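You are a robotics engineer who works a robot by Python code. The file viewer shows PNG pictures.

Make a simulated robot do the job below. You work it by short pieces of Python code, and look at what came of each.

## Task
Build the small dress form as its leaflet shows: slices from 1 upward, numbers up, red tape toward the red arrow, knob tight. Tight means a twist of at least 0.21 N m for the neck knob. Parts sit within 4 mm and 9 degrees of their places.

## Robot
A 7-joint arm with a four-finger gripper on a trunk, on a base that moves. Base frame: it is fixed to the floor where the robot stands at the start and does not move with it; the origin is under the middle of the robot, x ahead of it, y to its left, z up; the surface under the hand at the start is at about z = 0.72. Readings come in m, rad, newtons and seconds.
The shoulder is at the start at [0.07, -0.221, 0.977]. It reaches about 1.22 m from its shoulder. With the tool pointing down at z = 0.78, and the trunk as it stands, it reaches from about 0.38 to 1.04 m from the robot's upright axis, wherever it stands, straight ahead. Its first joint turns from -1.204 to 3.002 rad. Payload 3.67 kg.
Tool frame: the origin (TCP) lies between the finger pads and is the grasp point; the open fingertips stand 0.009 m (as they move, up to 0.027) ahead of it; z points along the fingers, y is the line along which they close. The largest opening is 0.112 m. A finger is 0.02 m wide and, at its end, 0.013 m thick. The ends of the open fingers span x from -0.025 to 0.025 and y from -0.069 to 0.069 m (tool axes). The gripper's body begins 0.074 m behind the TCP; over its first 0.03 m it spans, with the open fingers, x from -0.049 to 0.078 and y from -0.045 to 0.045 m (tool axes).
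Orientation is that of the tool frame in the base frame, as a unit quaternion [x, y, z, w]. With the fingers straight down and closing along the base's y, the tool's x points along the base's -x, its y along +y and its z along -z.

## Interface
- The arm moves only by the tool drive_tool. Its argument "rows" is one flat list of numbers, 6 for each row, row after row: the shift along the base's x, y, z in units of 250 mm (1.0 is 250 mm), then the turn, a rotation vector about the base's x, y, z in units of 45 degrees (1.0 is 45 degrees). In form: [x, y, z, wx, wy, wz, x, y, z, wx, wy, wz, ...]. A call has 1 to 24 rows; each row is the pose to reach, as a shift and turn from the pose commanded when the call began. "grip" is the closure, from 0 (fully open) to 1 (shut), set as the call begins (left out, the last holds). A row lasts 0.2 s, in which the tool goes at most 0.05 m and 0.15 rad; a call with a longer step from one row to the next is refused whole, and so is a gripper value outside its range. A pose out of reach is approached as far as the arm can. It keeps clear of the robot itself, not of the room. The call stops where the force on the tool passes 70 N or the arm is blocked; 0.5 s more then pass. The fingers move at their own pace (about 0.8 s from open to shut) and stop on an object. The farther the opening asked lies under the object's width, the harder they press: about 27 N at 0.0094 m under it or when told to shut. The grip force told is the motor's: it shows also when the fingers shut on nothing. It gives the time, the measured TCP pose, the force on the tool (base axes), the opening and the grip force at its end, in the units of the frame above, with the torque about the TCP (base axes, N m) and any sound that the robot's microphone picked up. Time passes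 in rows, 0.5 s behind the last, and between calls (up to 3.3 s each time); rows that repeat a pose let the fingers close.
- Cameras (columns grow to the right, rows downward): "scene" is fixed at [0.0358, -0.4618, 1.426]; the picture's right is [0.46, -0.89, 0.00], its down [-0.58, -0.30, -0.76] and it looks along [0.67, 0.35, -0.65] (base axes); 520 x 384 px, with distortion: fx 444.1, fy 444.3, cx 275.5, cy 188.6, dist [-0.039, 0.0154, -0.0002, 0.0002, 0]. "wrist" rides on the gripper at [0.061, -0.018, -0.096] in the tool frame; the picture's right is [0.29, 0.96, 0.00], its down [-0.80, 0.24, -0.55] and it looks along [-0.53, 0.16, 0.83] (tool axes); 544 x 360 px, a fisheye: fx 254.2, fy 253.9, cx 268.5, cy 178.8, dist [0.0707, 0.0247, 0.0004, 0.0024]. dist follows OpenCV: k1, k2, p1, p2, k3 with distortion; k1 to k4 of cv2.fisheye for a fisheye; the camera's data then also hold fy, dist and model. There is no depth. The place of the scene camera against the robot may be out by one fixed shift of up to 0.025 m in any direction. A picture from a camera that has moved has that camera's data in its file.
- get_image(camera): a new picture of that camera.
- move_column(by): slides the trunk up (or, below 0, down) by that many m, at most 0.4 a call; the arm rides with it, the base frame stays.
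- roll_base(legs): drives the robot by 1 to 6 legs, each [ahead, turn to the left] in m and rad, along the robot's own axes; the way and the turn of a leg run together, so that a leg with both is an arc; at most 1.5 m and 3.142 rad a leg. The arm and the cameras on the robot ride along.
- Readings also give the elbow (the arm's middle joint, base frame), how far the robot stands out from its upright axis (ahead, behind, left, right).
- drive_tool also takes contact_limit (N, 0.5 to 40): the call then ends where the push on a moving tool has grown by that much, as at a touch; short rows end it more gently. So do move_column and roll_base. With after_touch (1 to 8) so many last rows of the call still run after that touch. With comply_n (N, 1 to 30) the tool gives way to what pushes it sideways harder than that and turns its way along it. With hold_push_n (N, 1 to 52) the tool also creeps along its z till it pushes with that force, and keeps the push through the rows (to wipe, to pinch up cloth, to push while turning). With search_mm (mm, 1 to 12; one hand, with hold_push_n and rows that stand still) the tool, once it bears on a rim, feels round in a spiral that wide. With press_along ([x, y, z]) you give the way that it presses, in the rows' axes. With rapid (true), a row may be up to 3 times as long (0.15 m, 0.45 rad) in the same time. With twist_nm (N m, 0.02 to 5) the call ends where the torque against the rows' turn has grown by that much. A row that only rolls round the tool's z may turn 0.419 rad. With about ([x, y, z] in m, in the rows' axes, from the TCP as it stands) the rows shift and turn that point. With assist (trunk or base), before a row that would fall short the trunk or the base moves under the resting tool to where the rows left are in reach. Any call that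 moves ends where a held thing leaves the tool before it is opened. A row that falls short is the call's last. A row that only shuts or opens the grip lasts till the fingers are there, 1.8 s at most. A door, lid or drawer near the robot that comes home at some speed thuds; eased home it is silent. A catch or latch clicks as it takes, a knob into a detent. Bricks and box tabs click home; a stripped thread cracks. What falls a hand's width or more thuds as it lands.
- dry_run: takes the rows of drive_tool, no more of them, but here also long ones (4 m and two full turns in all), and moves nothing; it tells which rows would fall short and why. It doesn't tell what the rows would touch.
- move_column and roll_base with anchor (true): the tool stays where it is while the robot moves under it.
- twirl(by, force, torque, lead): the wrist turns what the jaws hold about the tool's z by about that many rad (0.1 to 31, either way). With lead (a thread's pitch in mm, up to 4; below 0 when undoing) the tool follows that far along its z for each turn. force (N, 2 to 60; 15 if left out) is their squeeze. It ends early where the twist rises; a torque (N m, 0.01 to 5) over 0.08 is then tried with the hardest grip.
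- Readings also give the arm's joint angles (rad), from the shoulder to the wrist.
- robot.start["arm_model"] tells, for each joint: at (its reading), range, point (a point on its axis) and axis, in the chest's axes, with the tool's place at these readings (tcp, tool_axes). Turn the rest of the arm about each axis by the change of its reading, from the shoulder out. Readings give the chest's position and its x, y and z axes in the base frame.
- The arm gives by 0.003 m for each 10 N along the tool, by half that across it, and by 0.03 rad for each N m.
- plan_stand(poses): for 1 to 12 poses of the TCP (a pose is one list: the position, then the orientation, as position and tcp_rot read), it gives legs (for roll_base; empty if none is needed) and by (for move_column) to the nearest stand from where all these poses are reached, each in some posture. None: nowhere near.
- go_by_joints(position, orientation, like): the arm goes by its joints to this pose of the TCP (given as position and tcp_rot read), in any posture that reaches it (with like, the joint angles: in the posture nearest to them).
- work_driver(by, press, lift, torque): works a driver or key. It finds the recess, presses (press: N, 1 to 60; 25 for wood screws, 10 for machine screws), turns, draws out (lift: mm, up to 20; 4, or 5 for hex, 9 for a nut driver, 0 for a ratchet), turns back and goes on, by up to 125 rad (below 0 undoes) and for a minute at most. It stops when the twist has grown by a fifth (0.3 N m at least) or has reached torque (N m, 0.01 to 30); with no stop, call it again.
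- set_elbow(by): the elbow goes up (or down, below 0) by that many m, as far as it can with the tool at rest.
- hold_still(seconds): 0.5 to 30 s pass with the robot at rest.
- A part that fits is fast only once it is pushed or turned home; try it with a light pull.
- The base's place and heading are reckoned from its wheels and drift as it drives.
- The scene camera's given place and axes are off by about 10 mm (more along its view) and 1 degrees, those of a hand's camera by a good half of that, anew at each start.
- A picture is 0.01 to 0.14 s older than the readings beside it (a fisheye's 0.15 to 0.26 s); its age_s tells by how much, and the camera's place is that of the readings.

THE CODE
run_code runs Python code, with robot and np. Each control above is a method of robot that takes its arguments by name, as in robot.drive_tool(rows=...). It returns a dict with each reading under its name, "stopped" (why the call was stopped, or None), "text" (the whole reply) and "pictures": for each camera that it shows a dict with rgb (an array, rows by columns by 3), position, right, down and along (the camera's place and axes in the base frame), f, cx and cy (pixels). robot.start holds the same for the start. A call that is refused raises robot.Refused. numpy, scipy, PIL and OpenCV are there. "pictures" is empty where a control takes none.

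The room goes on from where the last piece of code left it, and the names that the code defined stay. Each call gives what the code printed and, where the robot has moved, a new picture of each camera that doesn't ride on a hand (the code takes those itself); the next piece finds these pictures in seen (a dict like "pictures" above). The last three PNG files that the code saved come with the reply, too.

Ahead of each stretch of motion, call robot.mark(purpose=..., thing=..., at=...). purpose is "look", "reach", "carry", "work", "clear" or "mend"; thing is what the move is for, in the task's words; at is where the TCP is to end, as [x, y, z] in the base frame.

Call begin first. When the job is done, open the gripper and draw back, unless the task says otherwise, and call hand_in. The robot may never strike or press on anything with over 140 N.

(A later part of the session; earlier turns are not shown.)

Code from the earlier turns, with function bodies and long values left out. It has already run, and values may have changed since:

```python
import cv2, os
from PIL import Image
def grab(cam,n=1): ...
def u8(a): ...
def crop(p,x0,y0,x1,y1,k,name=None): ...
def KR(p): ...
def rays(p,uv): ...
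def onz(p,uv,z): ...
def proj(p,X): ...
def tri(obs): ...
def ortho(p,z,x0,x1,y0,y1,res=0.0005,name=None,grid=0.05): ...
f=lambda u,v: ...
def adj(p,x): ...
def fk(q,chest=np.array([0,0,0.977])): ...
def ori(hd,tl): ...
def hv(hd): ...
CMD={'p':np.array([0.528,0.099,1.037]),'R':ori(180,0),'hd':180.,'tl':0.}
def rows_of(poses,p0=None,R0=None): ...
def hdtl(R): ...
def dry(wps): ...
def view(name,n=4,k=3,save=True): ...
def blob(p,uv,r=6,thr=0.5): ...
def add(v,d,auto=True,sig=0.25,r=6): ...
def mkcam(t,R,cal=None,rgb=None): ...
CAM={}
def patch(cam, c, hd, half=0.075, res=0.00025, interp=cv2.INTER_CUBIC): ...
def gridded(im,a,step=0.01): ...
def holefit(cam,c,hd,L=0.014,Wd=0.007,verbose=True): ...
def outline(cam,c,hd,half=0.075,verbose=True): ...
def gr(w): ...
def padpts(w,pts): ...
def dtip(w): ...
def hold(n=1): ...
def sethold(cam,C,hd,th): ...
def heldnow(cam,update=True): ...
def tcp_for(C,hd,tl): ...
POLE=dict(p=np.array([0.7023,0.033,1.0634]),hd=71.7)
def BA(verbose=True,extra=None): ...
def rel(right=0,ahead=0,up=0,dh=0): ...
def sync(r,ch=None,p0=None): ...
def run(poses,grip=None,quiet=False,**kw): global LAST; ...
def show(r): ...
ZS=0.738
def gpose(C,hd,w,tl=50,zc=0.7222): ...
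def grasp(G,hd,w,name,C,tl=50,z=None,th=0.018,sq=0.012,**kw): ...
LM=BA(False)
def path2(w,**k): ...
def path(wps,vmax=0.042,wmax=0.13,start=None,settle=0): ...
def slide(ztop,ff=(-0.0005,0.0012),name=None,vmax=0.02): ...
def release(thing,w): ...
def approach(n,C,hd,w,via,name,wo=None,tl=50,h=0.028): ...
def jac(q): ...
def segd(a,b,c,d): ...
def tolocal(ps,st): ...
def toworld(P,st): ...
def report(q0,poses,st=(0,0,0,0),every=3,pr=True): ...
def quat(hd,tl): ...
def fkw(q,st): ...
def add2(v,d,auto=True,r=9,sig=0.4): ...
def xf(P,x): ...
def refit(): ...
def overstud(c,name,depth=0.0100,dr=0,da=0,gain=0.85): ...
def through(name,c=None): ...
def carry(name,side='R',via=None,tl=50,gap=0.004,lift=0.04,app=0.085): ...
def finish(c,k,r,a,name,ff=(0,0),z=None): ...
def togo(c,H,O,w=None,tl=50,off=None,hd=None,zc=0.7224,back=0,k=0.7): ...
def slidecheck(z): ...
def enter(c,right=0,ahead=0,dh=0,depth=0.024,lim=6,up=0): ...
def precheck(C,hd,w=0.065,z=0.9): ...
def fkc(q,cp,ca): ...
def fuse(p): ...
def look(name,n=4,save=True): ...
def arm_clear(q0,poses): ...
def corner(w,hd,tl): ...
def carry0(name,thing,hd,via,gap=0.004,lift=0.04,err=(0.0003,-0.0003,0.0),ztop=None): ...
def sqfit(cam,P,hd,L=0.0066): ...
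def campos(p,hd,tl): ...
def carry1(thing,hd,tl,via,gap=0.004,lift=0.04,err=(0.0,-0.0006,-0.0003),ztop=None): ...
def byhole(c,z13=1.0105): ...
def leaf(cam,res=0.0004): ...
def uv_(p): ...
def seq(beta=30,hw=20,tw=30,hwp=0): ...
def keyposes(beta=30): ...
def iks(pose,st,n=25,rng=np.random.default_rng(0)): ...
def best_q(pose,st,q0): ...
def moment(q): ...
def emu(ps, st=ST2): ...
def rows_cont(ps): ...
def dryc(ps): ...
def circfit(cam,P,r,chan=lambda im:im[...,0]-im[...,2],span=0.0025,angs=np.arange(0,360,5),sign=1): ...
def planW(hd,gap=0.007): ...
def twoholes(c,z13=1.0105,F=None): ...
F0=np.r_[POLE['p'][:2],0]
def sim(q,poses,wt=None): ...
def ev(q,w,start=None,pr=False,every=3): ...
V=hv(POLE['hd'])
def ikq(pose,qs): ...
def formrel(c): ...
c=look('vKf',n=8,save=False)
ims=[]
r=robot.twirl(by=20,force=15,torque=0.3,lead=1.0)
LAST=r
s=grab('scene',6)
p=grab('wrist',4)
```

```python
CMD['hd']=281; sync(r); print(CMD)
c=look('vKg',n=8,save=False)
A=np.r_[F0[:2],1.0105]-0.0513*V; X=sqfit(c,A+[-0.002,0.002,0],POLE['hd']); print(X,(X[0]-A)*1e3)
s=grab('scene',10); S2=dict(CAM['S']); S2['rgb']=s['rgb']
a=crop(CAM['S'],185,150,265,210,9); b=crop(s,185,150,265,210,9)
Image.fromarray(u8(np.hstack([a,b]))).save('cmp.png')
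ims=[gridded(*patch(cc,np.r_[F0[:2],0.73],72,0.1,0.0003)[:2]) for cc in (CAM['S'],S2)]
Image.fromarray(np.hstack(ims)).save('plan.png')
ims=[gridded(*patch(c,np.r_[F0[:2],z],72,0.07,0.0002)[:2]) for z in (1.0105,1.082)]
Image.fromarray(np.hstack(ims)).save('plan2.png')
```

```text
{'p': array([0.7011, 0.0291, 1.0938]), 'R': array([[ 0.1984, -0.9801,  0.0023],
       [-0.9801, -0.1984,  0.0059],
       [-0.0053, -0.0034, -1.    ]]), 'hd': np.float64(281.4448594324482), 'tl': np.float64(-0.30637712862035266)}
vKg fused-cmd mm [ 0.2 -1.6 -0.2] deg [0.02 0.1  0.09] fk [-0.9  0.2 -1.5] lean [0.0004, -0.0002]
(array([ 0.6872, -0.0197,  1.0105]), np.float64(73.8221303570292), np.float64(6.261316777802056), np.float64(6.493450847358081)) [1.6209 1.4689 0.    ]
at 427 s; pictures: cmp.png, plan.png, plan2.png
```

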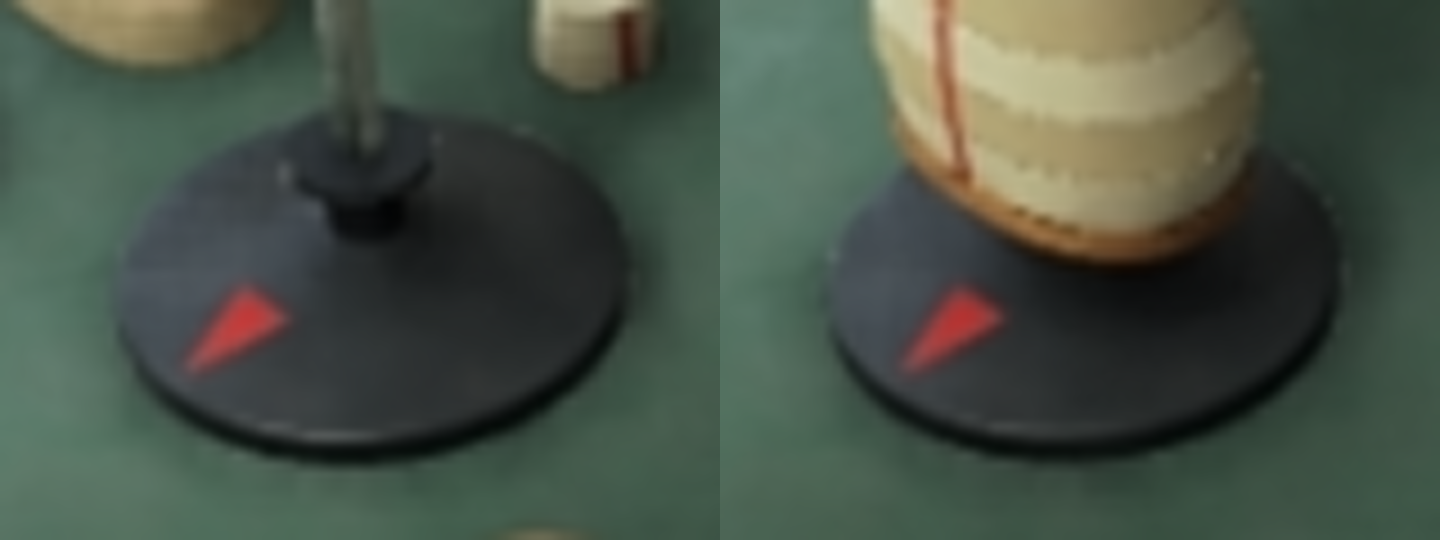

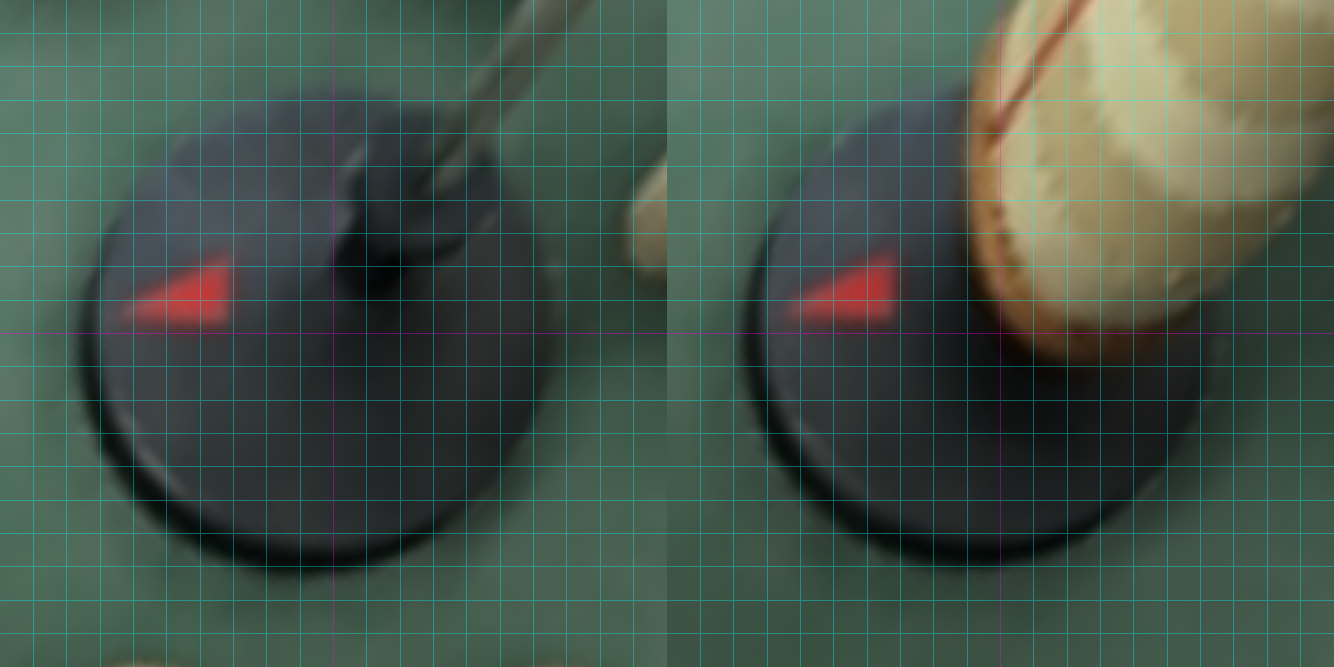

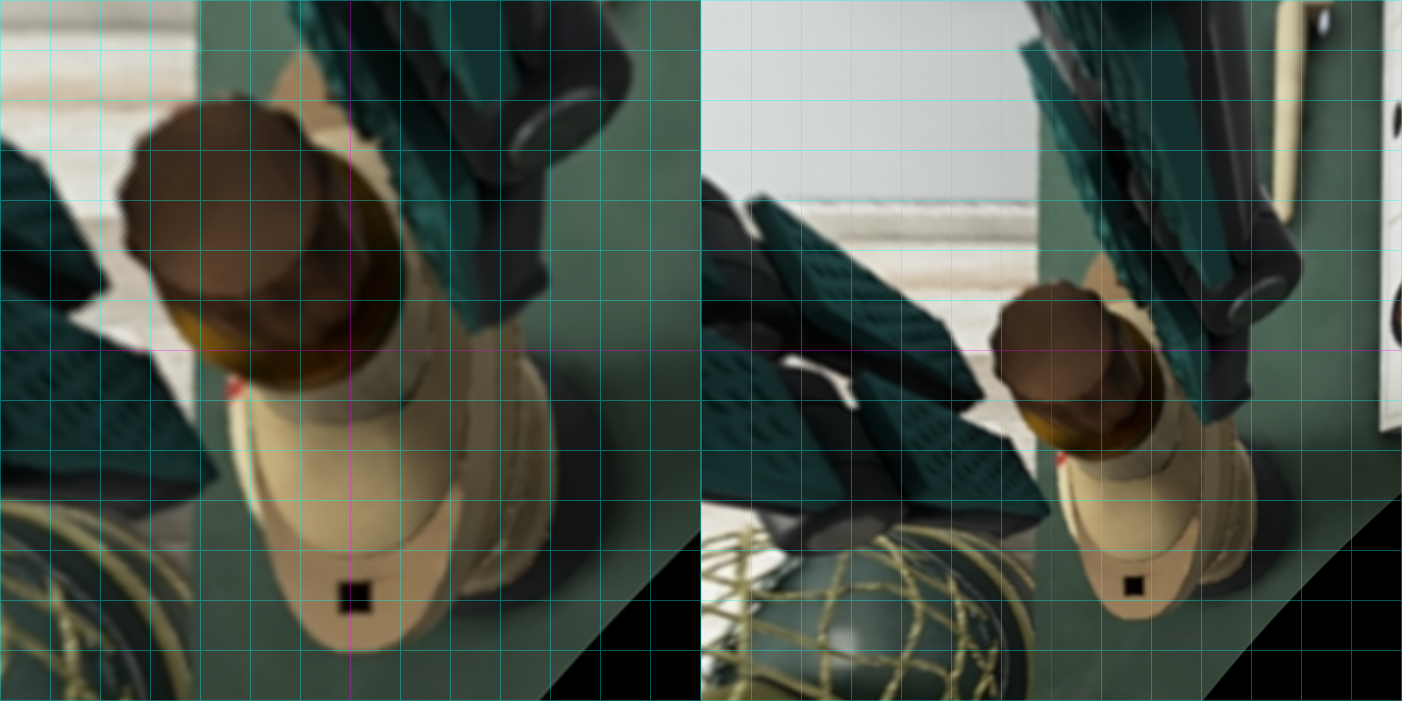

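```python
wa,wb=CAM['vWa'],CAM['vWb']
a=crop(wa,405,205,485,295,9); b=crop(wb,425,215,505,305,9); d=crop(wb,365,180,425,240,13.5)
Image.fromarray(u8(np.hstack([a,b,d[:810]])*1.3)).save('cmp.png')
ims=[]
for cc in (wa,wb):
    im,a_,b_=patch(cc,np.array([0.905,0.405,0.731]),72,0.04,0.0001); ims.append(gridded(im*1.3,a_,0.005))
Image.fromarray(np.hstack(ims)).save('plan.png')
ims=[]
for nm in ('vKe','vKf'):
    im,a_,b_=patch(CAM[nm],np.array([0.82,0.35,0.731]),72,0.13,0.00033); ims.append(gridded(im,a_,0.02))
Image.fromarray(np.hstack(ims)).save('plan2.png')
```

```text
at 427 s; pictures: plan.png, plan2.png
```

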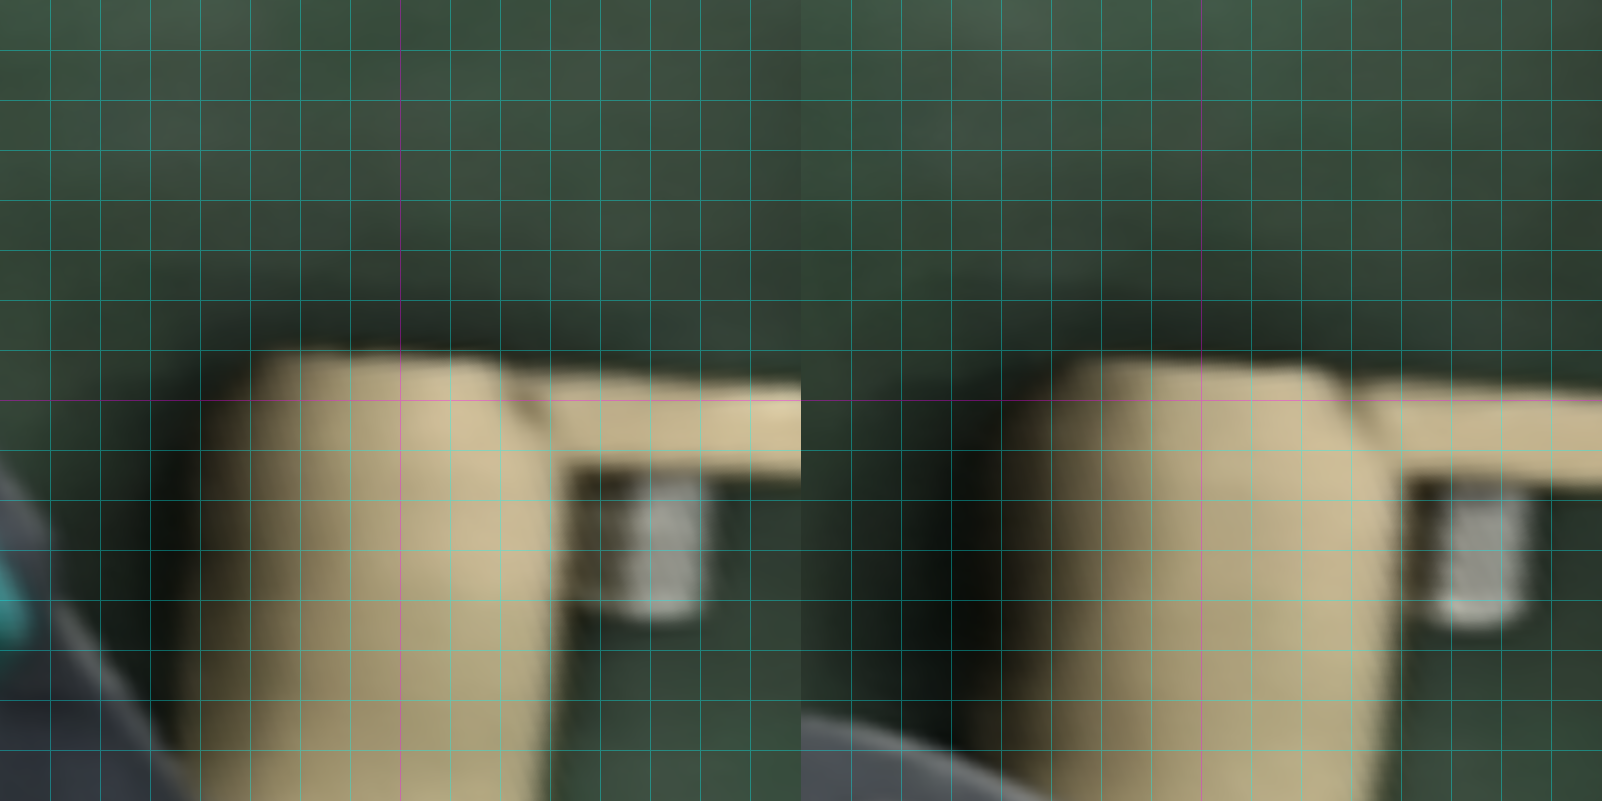

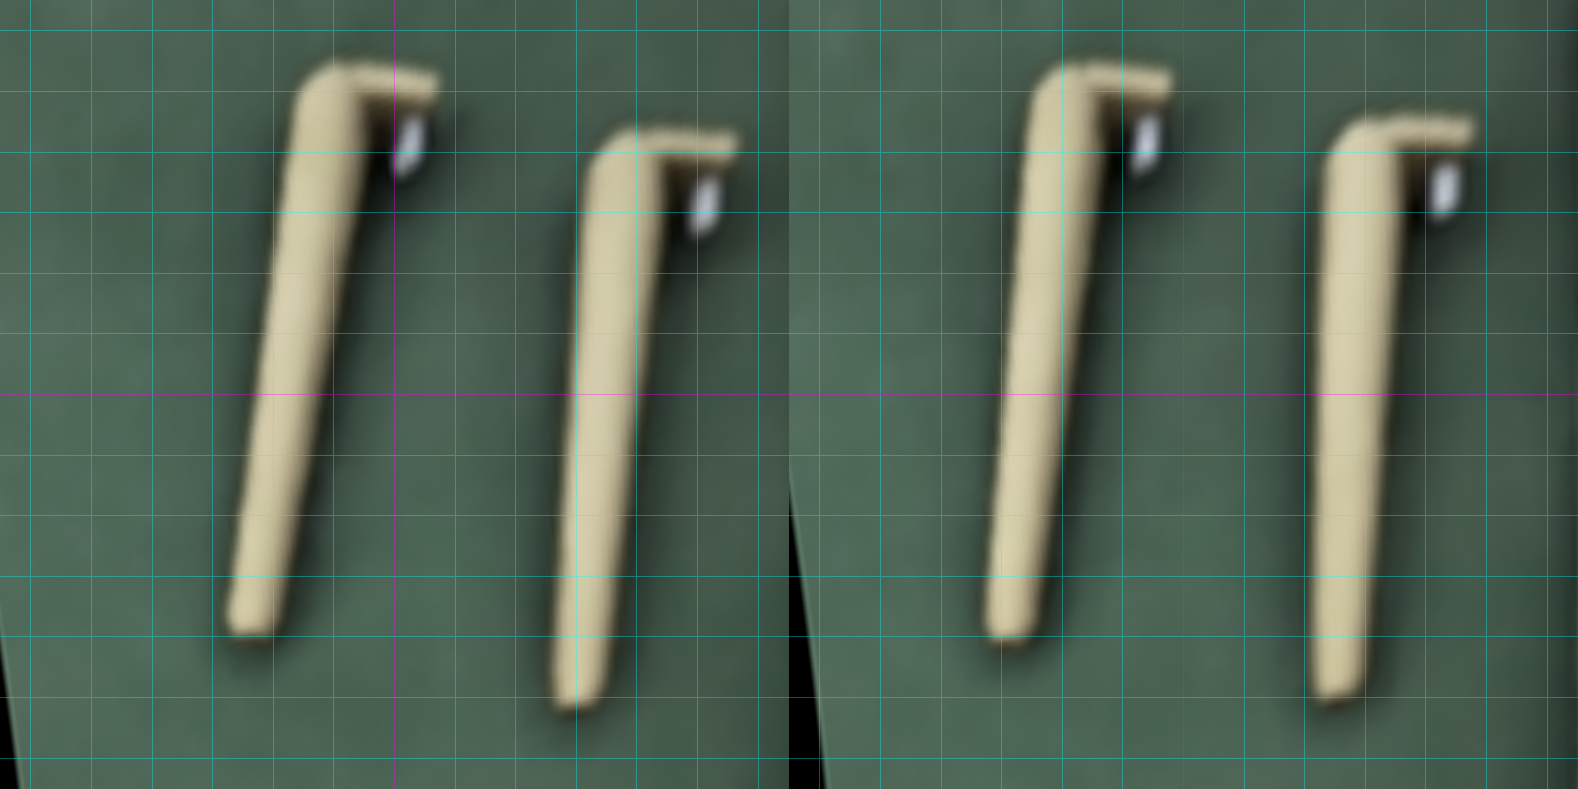

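```python
def toolplane(cam,x0,res=0.0002):
    y,z=np.meshgrid(np.arange(-0.06,0.0601,res),np.arange(-0.07,0.0401,res))
    P=cam['t']+np.c_[np.full(y.size,x0),y.ravel(),z.ravel()]@cam['Rtool'].T; uv=proj(cam,P).astype(np.float32)
    im=u8(1.6*cv2.remap(cam['rgb'].astype(np.float32),uv[:,0].reshape(y.shape),uv[:,1].reshape(y.shape),cv2.INTER_CUBIC)).copy(); ov=im.copy()
    for k in range(0,601,50): cv2.line(ov,(k,0),(k,550),(255,0,255) if k==300 else (0,255,255),1)
    for k in range(0,551,50): cv2.line(ov,(0,k),(600,k),(255,0,255) if k==350 else (0,255,255),1)
    return cv2.addWeighted(im,0.7,ov,0.3,0)
Image.fromarray(cv2.resize(toolplane(CAM['vKb'],0.025),None,fx=2,fy=2,interpolation=cv2.INTER_CUBIC)).save('plan.png')
ims=[]
for k in (8,9,10,11):
    cc=CAM['v%da'%k]; Cc=LM[str(k)].copy(); Cc[2]=ZS; x=cc['Rtool'][:,0]; hd=np.degrees(np.arctan2(x[1],x[0]))
    Hh=holefit(cc,Cc,hd,verbose=False); ims.append(gridded(*patch(cc,Hh[0],Hh[1],0.06,0.0002)[:2]))
Image.fromarray(np.vstack([np.hstack(ims[:2]),np.hstack(ims[2:])])).save('plan2.png')
# field of view limit for the peg tip
for beta in (20,25,30,35,40):
    R=ori(72,-beta); cam=mkcam(np.array([0,0,0.722])-R@np.array([0.025,0,0.027]),R)
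    out=[]
    for s in (55,60,65,70,75,80,85): out.append((s,np.round(proj(cam,np.array([0,0,0.730])+s*1e-3*hv(72)+0.027*hv(-18))[0]).tolist()))
    print(beta,out)
```

```text
20 [(55, [387.0, 23.0]), (60, [394.0, 11.0]), (65, [401.0, -1.0]), (70, [408.0, -13.0]), (75, [416.0, -26.0]), (80, [423.0, -39.0]), (85, [431.0, -53.0])]
25 [(55, [389.0, 29.0]), (60, [397.0, 18.0]), (65, [404.0, 6.0]), (70, [412.0, -6.0]), (75, [421.0, -20.0]), (80, [429.0, -33.0]), (85, [439.0, -47.0])]
30 [(55, [391.0, 37.0]), (60, [399.0, 26.0]), (65, [407.0, 14.0]), (70, [416.0, 2.0]), (75, [425.0, -11.0]), (80, [435.0, -24.0]), (85, [446.0, -39.0])]
35 [(55, [391.0, 46.0]), (60, [400.0, 36.0]), (65, [409.0, 25.0]), (70, [419.0, 13.0]), (75, [429.0, 0.0]), (80, [440.0, -13.0]), (85, [452.0, -27.0])]
40 [(55, [391.0, 57.0]), (60, [400.0, 48.0]), (65, [410.0, 37.0]), (70, [421.0, 26.0]), (75, [432.0, 15.0]), (80, [444.0, 2.0]), (85, [457.0, -12.0])]
at 427 s; pictures: plan.png, plan2.png
```

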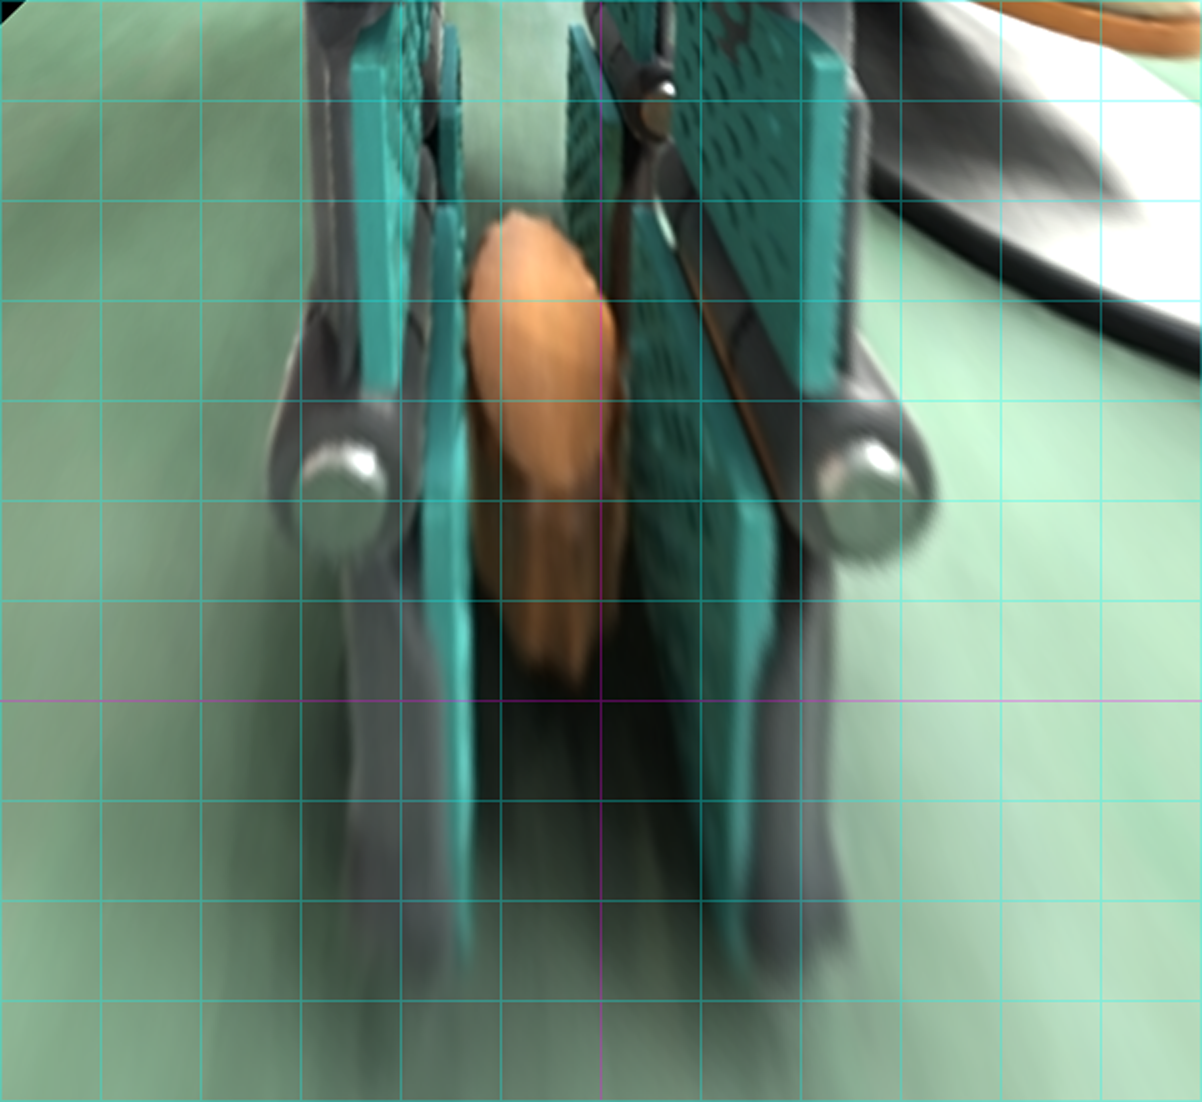

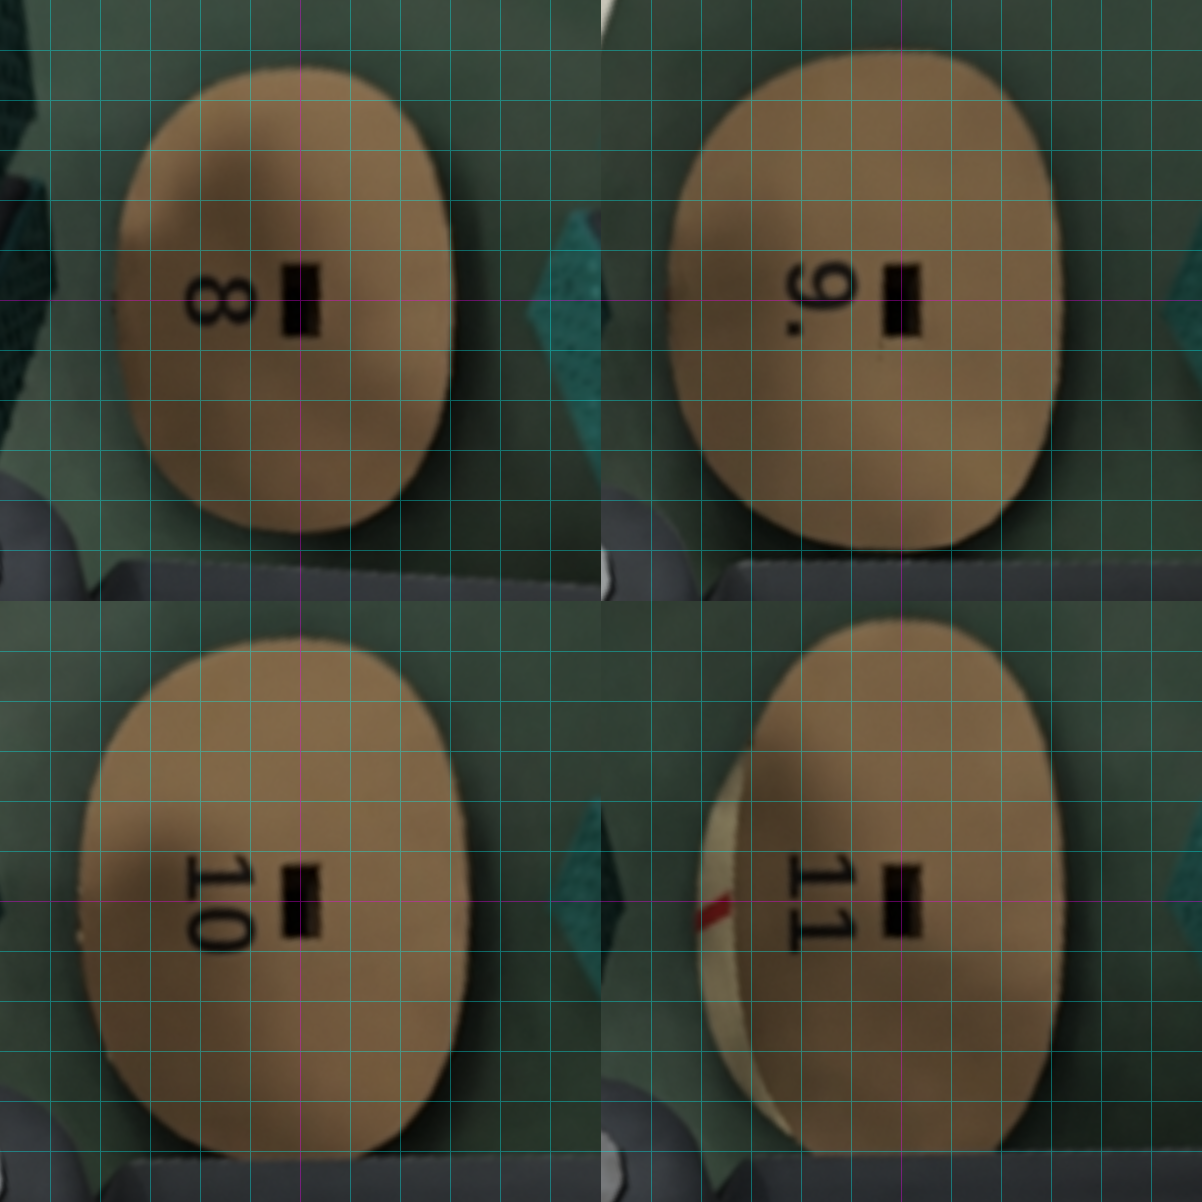

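```python
POLE['p'][:2]=[0.7015,0.0292]; POLE['hd']=73.0; F0=np.r_[POLE['p'][:2],0]
U0=hv(-18); V0=hv(72)
cB=np.array([0.82,0.35,0.722])-0.009*V0+0.055*U0; hB=69.3
def tcpc(cn,hd,beta,d=0.027): return np.array(cn)-ori(hd,-beta)@np.array([0.025,0,d])
GB=tcpc(cB,hB,30); print(cB,GB)
VB=(np.r_[cB[:2]+0.03*hv(hB)[:2],0.815],hB,-12)
cam=mkcam(VB[0],ori(VB[1],VB[2]))
for s,l in ((0.09,0),(0.09,0.036),(0.065,0.027),(-0.10,0)): print(proj(cam,cB+[0,0,0.012]+s*hv(hB)+l*hv(hB-90)))
w=[rel(0,0,28),(F0+[0.05,0.12,1.125],215,0),(F0+[0.13,0.27,1.02],125,-4),(VB[0]+[-0.003,-0.003,0.05],hB+4,-11),VB]
P=path(w,settle=1,wmax=0.145); q=ev(np.array(LAST['joint angles']),w+[(GB,hB,-30)],pr=True); dryc(w+[(GB,hB,-30)])
```

```text
[0.8695 0.3244 0.722 ] [0.8666 0.3168 0.7579]
[[301.4307   3.6133]]
[[356.1283  25.0901]]
[[327.102   55.3964]]
[[234.6164 200.2563]]
0 [0.701 0.029 1.114] 281 -0 [ 2.91  0.4  -0.1   2.09 -0.49 -0.83 -1.  ] e0.000 elb [ 0.42 -0.22  1.64] wr [0.7  0.03 1.34] fore 0.272 hand 0.050
3 [0.718 0.071 1.124] 259 -0 [ 2.85  0.28 -0.09  2.02 -0.32 -0.83 -0.71] e0.000 elb [ 0.41 -0.15  1.65] wr [0.72 0.07 1.35] fore 0.286 hand 0.075
6 [0.736 0.115 1.125] 234 -0 [ 2.77  0.15 -0.11  1.93 -0.14 -0.83 -0.4 ] e0.000 elb [ 0.41 -0.08  1.64] wr [0.74 0.11 1.35] fore 0.297 hand 0.111
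9 [0.755 0.158 1.125] 210 -0 [ 2.7   0.03 -0.14  1.84  0.04 -0.86 -0.08] e0.000 elb [ 0.41 -0.01  1.63] wr [0.76 0.16 1.35] fore 0.315 hand 0.152
12 [0.776 0.201 1.11 ] 186 -1 [ 2.61 -0.08 -0.2   1.75  0.21 -0.88  0.25] e0.000 elb [0.41 0.06 1.61] wr [0.77 0.2  1.33] fore 0.327 hand 0.193
15 [0.798 0.244 1.081] 162 -2 [ 2.5  -0.19 -0.27  1.66  0.37 -0.9   0.6 ] e0.000 elb [0.41 0.13 1.57] wr [0.79 0.25 1.3 ] fore 0.335 hand 0.237
18 [0.82  0.283 1.042] 138 -3 [ 2.37 -0.28 -0.35  1.56  0.49 -0.93  0.98] e0.000 elb [0.41 0.19 1.51] wr [0.81 0.29 1.26] fore 0.344 hand 0.280
21 [0.842 0.312 0.998] 113 -5 [ 2.23 -0.35 -0.44  1.44  0.57 -0.98  1.4 ] e0.000 elb [0.43 0.23 1.45] wr [0.83 0.33 1.22] fore 0.350 hand 0.316
24 [0.863 0.336 0.938] 89 -8 [ 2.06 -0.37 -0.54  1.28  0.61 -1.06  1.86] e0.000 elb [0.45 0.26 1.38] wr [0.86 0.37 1.16] fore 0.346 hand 0.346
27 [0.88  0.352 0.83 ] 70 -12 [ 1.83 -0.35 -0.64  1.07  0.67 -1.14  2.24] e0.000 elb [0.49 0.27 1.28] wr [0.89 0.39 1.05] fore 0.319 hand 0.369
30 [0.868 0.32  0.76 ] 69 -28 [ 1.64 -0.33 -0.74  0.87  0.54 -1.37  2.37] e0.000 elb [0.51 0.27 1.18] wr [0.91 0.42 0.95] fore 0.299 hand 0.335
31 [0.867 0.317 0.758] 69 -30 [ 1.62 -0.33 -0.75  0.86  0.52 -1.39  2.38] e0.000 elb [0.51 0.27 1.18] wr [0.91 0.42 0.95] fore 0.298 hand 0.332
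   n 32 [ 1.62 -0.33 -0.75  0.86  0.52 -1.39  2.38] fore 0.272 err 0.000 marg 0.03 mom -1.29 maxstep 0.15
every row is in reach
at 427 s; pictures: scene
```

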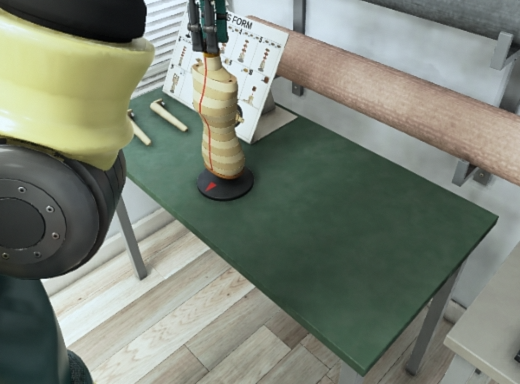

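```python
VB=(np.r_[cB[:2]+0.035*hv(hB)[:2],0.808],hB,-8)
w=[rel(0,0,28),(F0+[0.05,0.12,1.125],215,0),(F0+[0.13,0.27,1.02],125,-3),(VB[0]+[-0.003,-0.003,0.05],hB+4,-7),VB]
P=path(w,settle=1,wmax=0.145)
robot.mark(purpose='clear',thing='knob',at=[float(v) for v in P[2][0]])
run(P[:3],quiet=True) if False else None
robot.mark(purpose='reach',thing='far arm',at=[float(v) for v in GB])
run(P,grip=gr(0.040)); c=look('vBa',n=10)
im,a_,b_=patch(c,cB+[0,0,0.009]+0.06*hv(hB)+0.01*hv(hB-90),hB,0.045,0.0001); Image.fromarray(gridded(im*1.2,a_,0.005)).save('plan.png')
s=grab('scene',6); crop(s,170,10,270,215,5,'sc.png')
```

```text
t 434.0 stop None p [0.8844 0.3575 0.8081] err [2.5 0.3 0.1] hd 69.40 tl -8.04 roll -0.27 F [0.2, -0.2, 0.0] T [0.0, 0.0, -0.02] w 0.0399 gf 0.2
   q [1.885, -0.227, -0.37, 1.079, 0.424, -1.005, 2.356] elb [0.5271, 0.2308, 1.3002] ch 1.1753 {"joints allow a turn about the tool's z of": [0.873, -6.109]}
vBa fused-cmd mm [ 2.5 -0.7 -0.1] deg [0.03 0.25 0.07] fk [ 1.4  0.2 -1.2] lean [0.0007, -0.0002]
at 434 s; pictures: scene, vBa.png, plan.png, sc.png
```

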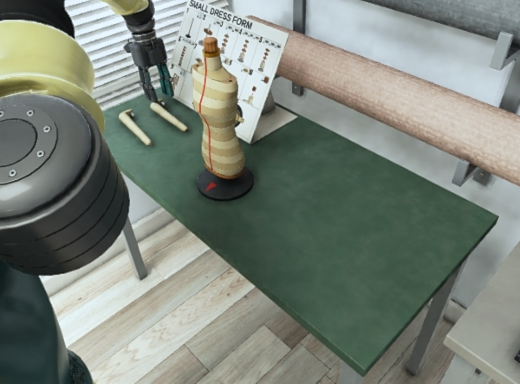

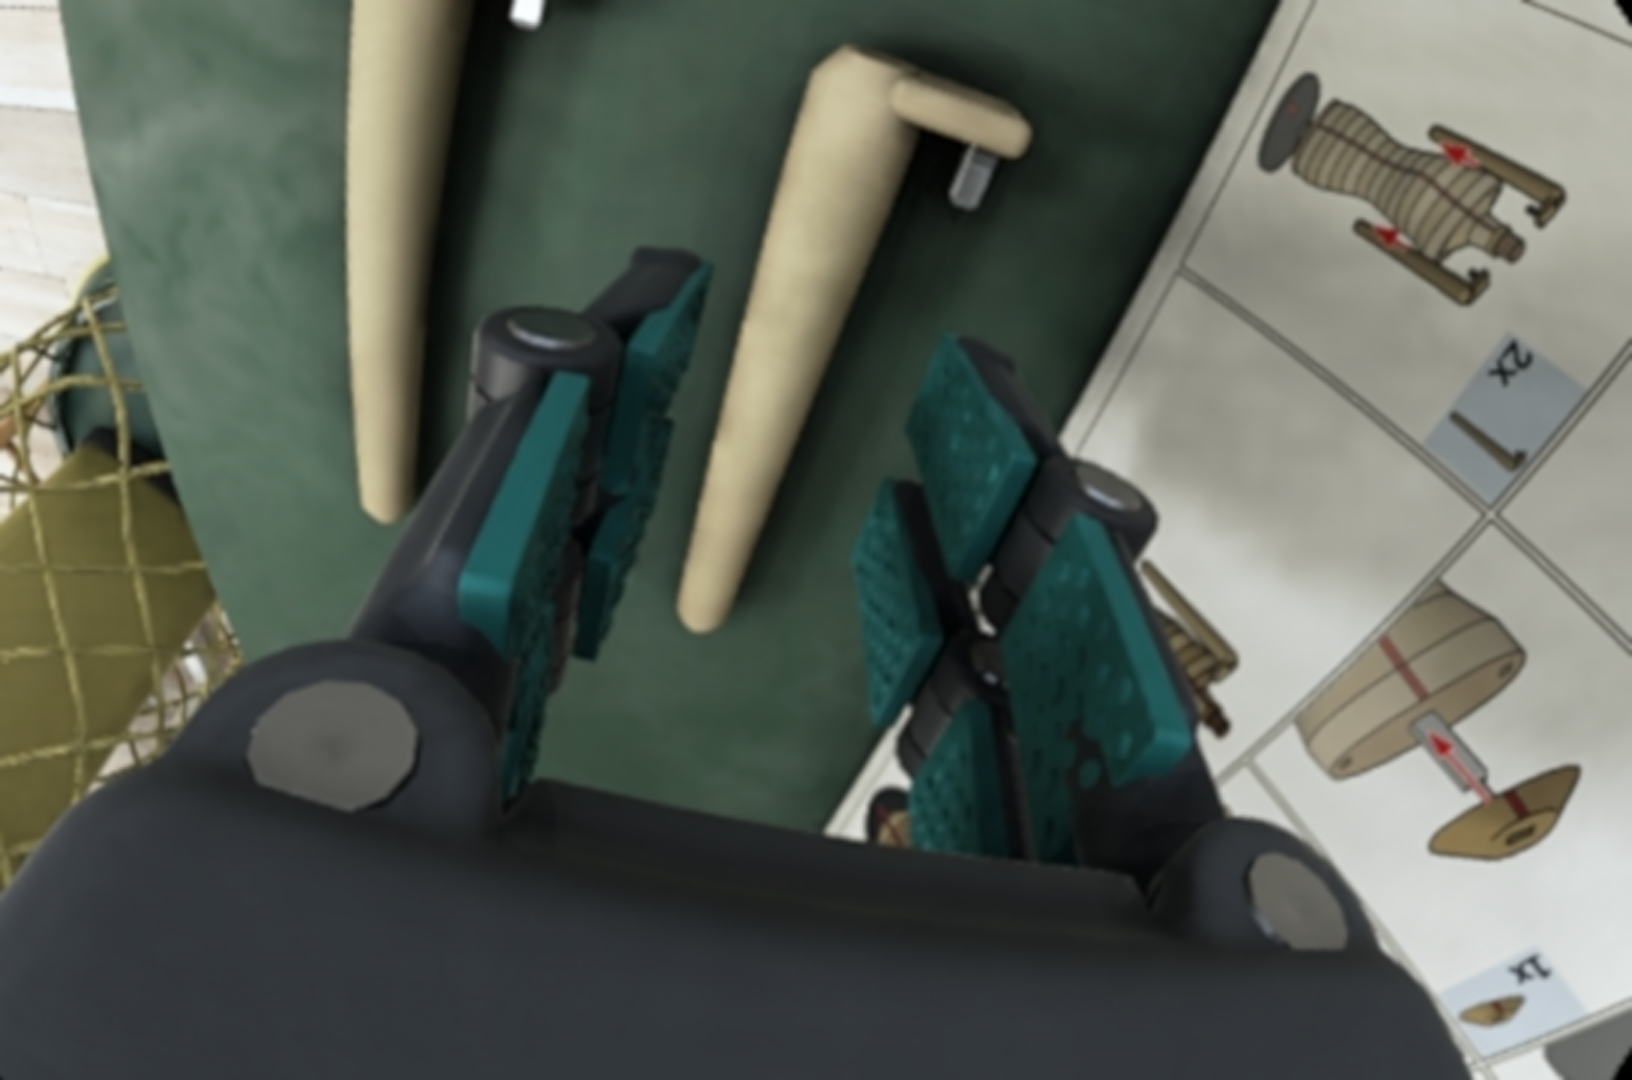

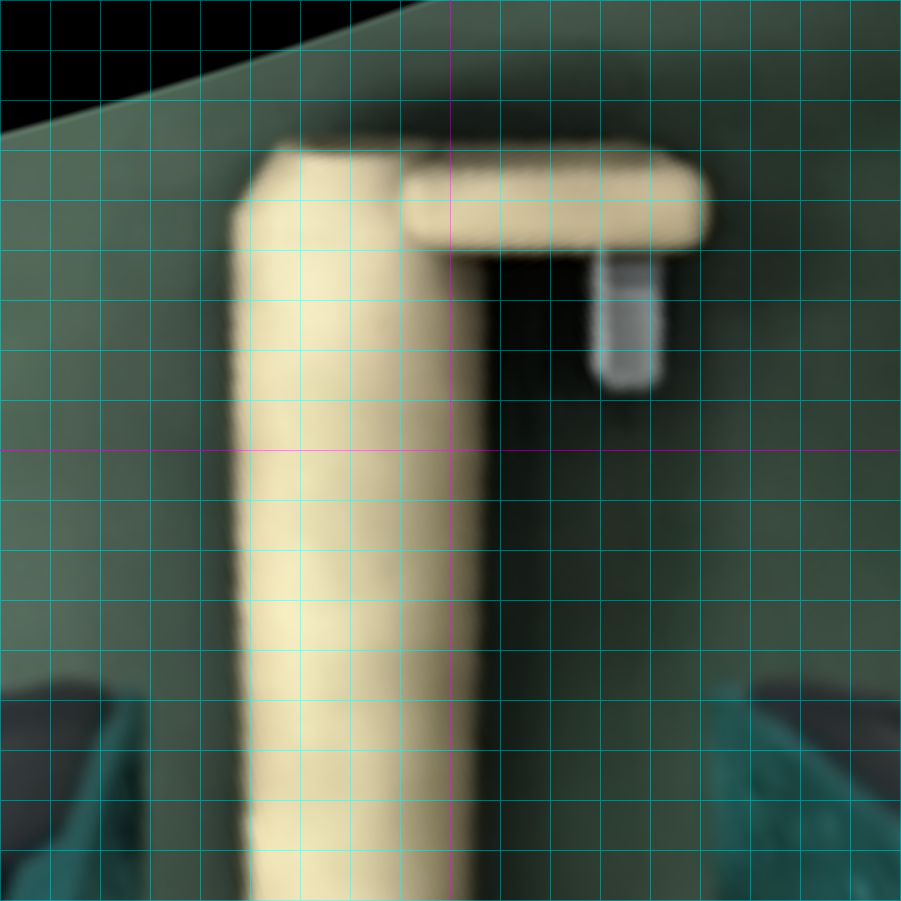

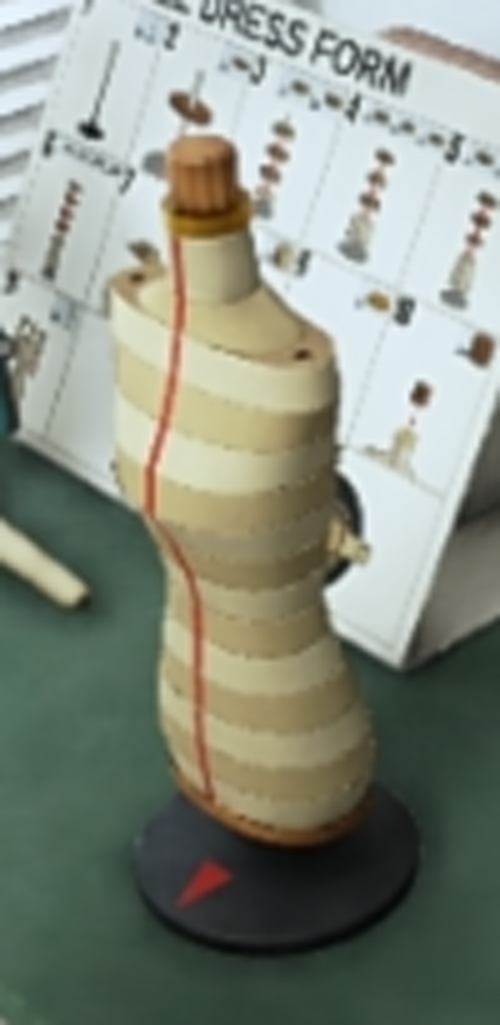

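```python
def samp(cam,X):
    uv=proj(cam,X).astype(np.float32); ok=(uv[:,0]>1)&(uv[:,0]<542)&(uv[:,1]>1)&(uv[:,1]<358)
    return cv2.remap(cam['rgb'].astype(np.float32),uv[None,:,0],uv[None,:,1],cv2.INTER_CUBIC)[0],ok.all()
def shaftedges(cam,P0,hd,ss,rfun):
    out=[]
    for s in ss:
        r=rfun(s); row=[s]
        for sg in (-1,1):
            t=np.linspace(-0.004,0.004,81); X=np.r_[P0[:2],0.72+r]+s*hv(hd)+(sg*(r+t))[:,None]*hv(hd-90)
            im,ok=samp(cam,X); lin=(im/255)**2.2; g=(lin[:,0]-lin[:,1])/(lin.sum(1)+0.02)
            g=(im[:,0]-im[:,1])/(im.sum(1)+30)
            lo,hi=np.median(g[-15:]),np.median(g[:15]); k=np.sum(np.clip((g-lo)/(hi-lo),0,1))/81
            row.append(sg*(r-0.004+0.008*k) if ok else np.nan)
        out.append(row)
    return np.array(out)
rf=lambda s:0.0125-0.004*np.clip(0.07-s,0,1)/0.17
E=shaftedges(c,cB+0.001*hv(hB-90),hB,np.arange(-0.09,0.075,0.01),rf)
for s,l,r_ in E: print('%.0f  l %.2f r %.2f mid %.2f dia %.2f'%(s*1e3,l*1e3,r_*1e3,(l+r_)*500,(r_-l)*1e3))
im,a_,b_=patch(c,cB+[0,0,0.0095]+0.001*hv(hB-90)-0.005*hv(hB),hB,0.105,0.0002); Image.fromarray(gridded(im*1.2,a_,0.01)[:,300:800]).save('plan2.png')
im,a_,b_=patch(c,np.r_[cB[:2],0.7355]+0.072*hv(hB)+0.028*hv(hB-90),hB,0.02,0.00005); Image.fromarray(gridded(im*1.4,a_,0.0025)).save('plan.png')
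```

```text
-90  l -6.33 r 7.41 mid 0.54 dia 13.74
-80  l -8.93 r 9.29 mid 0.18 dia 18.22
-70  l -9.55 r 10.03 mid 0.24 dia 19.58
-60  l -9.62 r 10.28 mid 0.33 dia 19.91
-50  l -10.00 r 10.37 mid 0.19 dia 20.37
-40  l -10.44 r 10.54 mid 0.05 dia 20.98
-30  l -10.70 r 10.91 mid 0.10 dia 21.61
-20  l -11.09 r 11.11 mid 0.01 dia 22.21
-10  l -11.26 r 11.33 mid 0.04 dia 22.59
-0  l -11.54 r 11.55 mid 0.01 dia 23.09
10  l -11.96 r 11.69 mid -0.13 dia 23.66
20  l -12.34 r 11.94 mid -0.20 dia 24.28
30  l -12.34 r 12.05 mid -0.14 dia 24.39
40  l -12.82 r 12.19 mid -0.31 dia 25.01
50  l -13.15 r 12.39 mid -0.38 dia 25.54
60  l -13.23 r 12.71 mid -0.26 dia 25.94
70  l -13.43 r 13.17 mid -0.13 dia 26.60
at 434 s; pictures: plan2.png, plan.png
```

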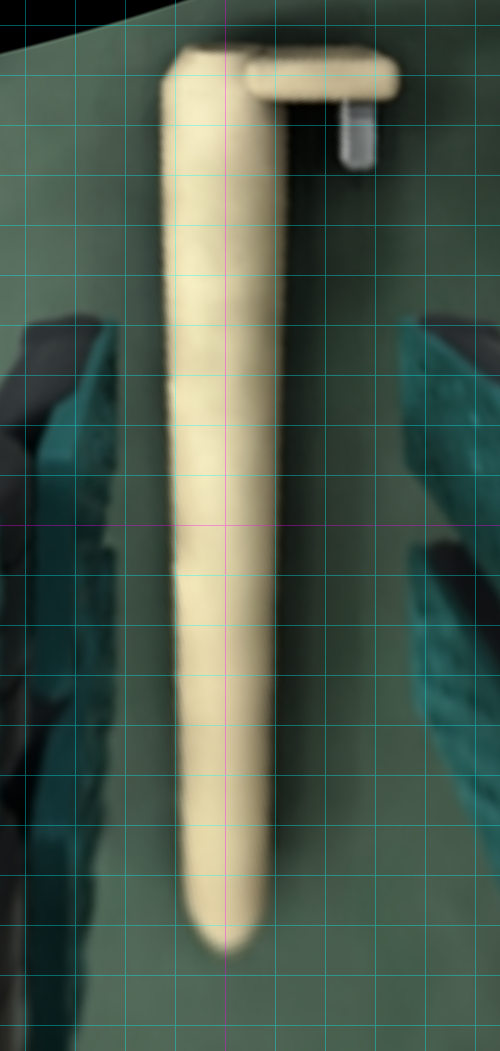

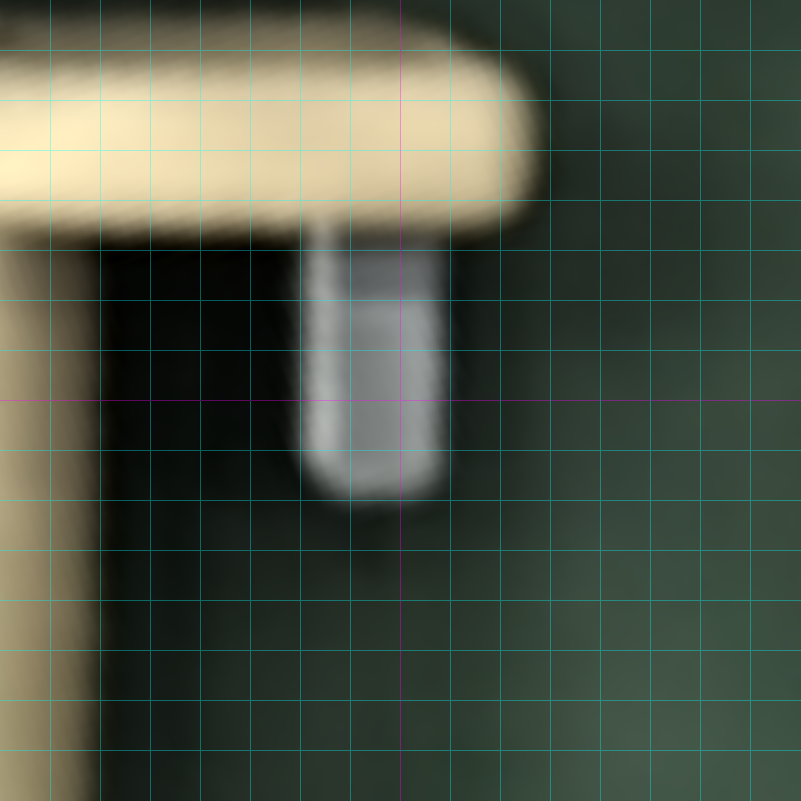

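```python
hB=69.55; axB=cB+0.001*hv(hB-90); e=c['t']-CMD['p']
GB=tcpc(np.r_[(axB+0.0007*hv(hB))[:2],0.7218],hB,30)-e*[0.7,0.7,0.5]
P=path([(GB+0.028*np.array([*(0.5*hv(hB)[:2]),0.87]),hB,-27),(GB,hB,-30,0.012)],settle=1)
r=run(P,contact_limit=None) if False else run(P)
c=look('vBb',n=8)
E=shaftedges(c,axB,hB,np.arange(-0.07,0.061,0.02),rf)
for s,l,r_ in E: print('%.0f  l %.2f r %.2f mid %.2f dia %.2f'%(s*1e3,l*1e3,r_*1e3,(l+r_)*500,(r_-l)*1e3))
cn=c['t']+c['Rtool']@np.array([0.025,0,0.027]); print('corner rel axis: right %.2f ahead %.2f z %.4f'%((cn-axB)@hv(hB-90)*1e3,(cn-axB)@hv(hB)*1e3,cn[2]))
```

```text
t 435.8 stop None p [0.8665 0.3188 0.7579] err [0.4 1.2 0.2] hd 69.26 tl -29.75 roll 0.03 F [0.6, -0.2, 0.2] T [-0.02, -0.01, -0.01] w 0.0399 gf 0.1
   q [1.691, -0.253, -0.496, 0.86, 0.272, -1.344, 2.48] elb [0.5342, 0.2448, 1.2043] ch 1.1753 {"joints allow a turn about the tool's z of": [0.698, -5.934]}
vBb fused-cmd mm [ 0.4 -0.4  0.4] deg [ 0.2  -0.22 -0.24] fk [-0.1  0.3 -1.6] lean [0.0002, 0.0]
-70  l -11.20 r 8.07 mid -1.56 dia 19.26
-50  l -11.38 r 8.80 mid -1.29 dia 20.19
-30  l -11.57 r 9.27 mid -1.15 dia 20.84
-10  l -11.75 r 9.40 mid -1.17 dia 21.16
10  l -12.75 r 10.28 mid -1.24 dia 23.03
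30  l -13.40 r 11.39 mid -1.00 dia 24.78
50  l -14.00 r 11.86 mid -1.07 dia 25.85
corner rel axis: right -1.16 ahead 0.53 z 0.7223
at 436 s; pictures: scene, vBb.png
```

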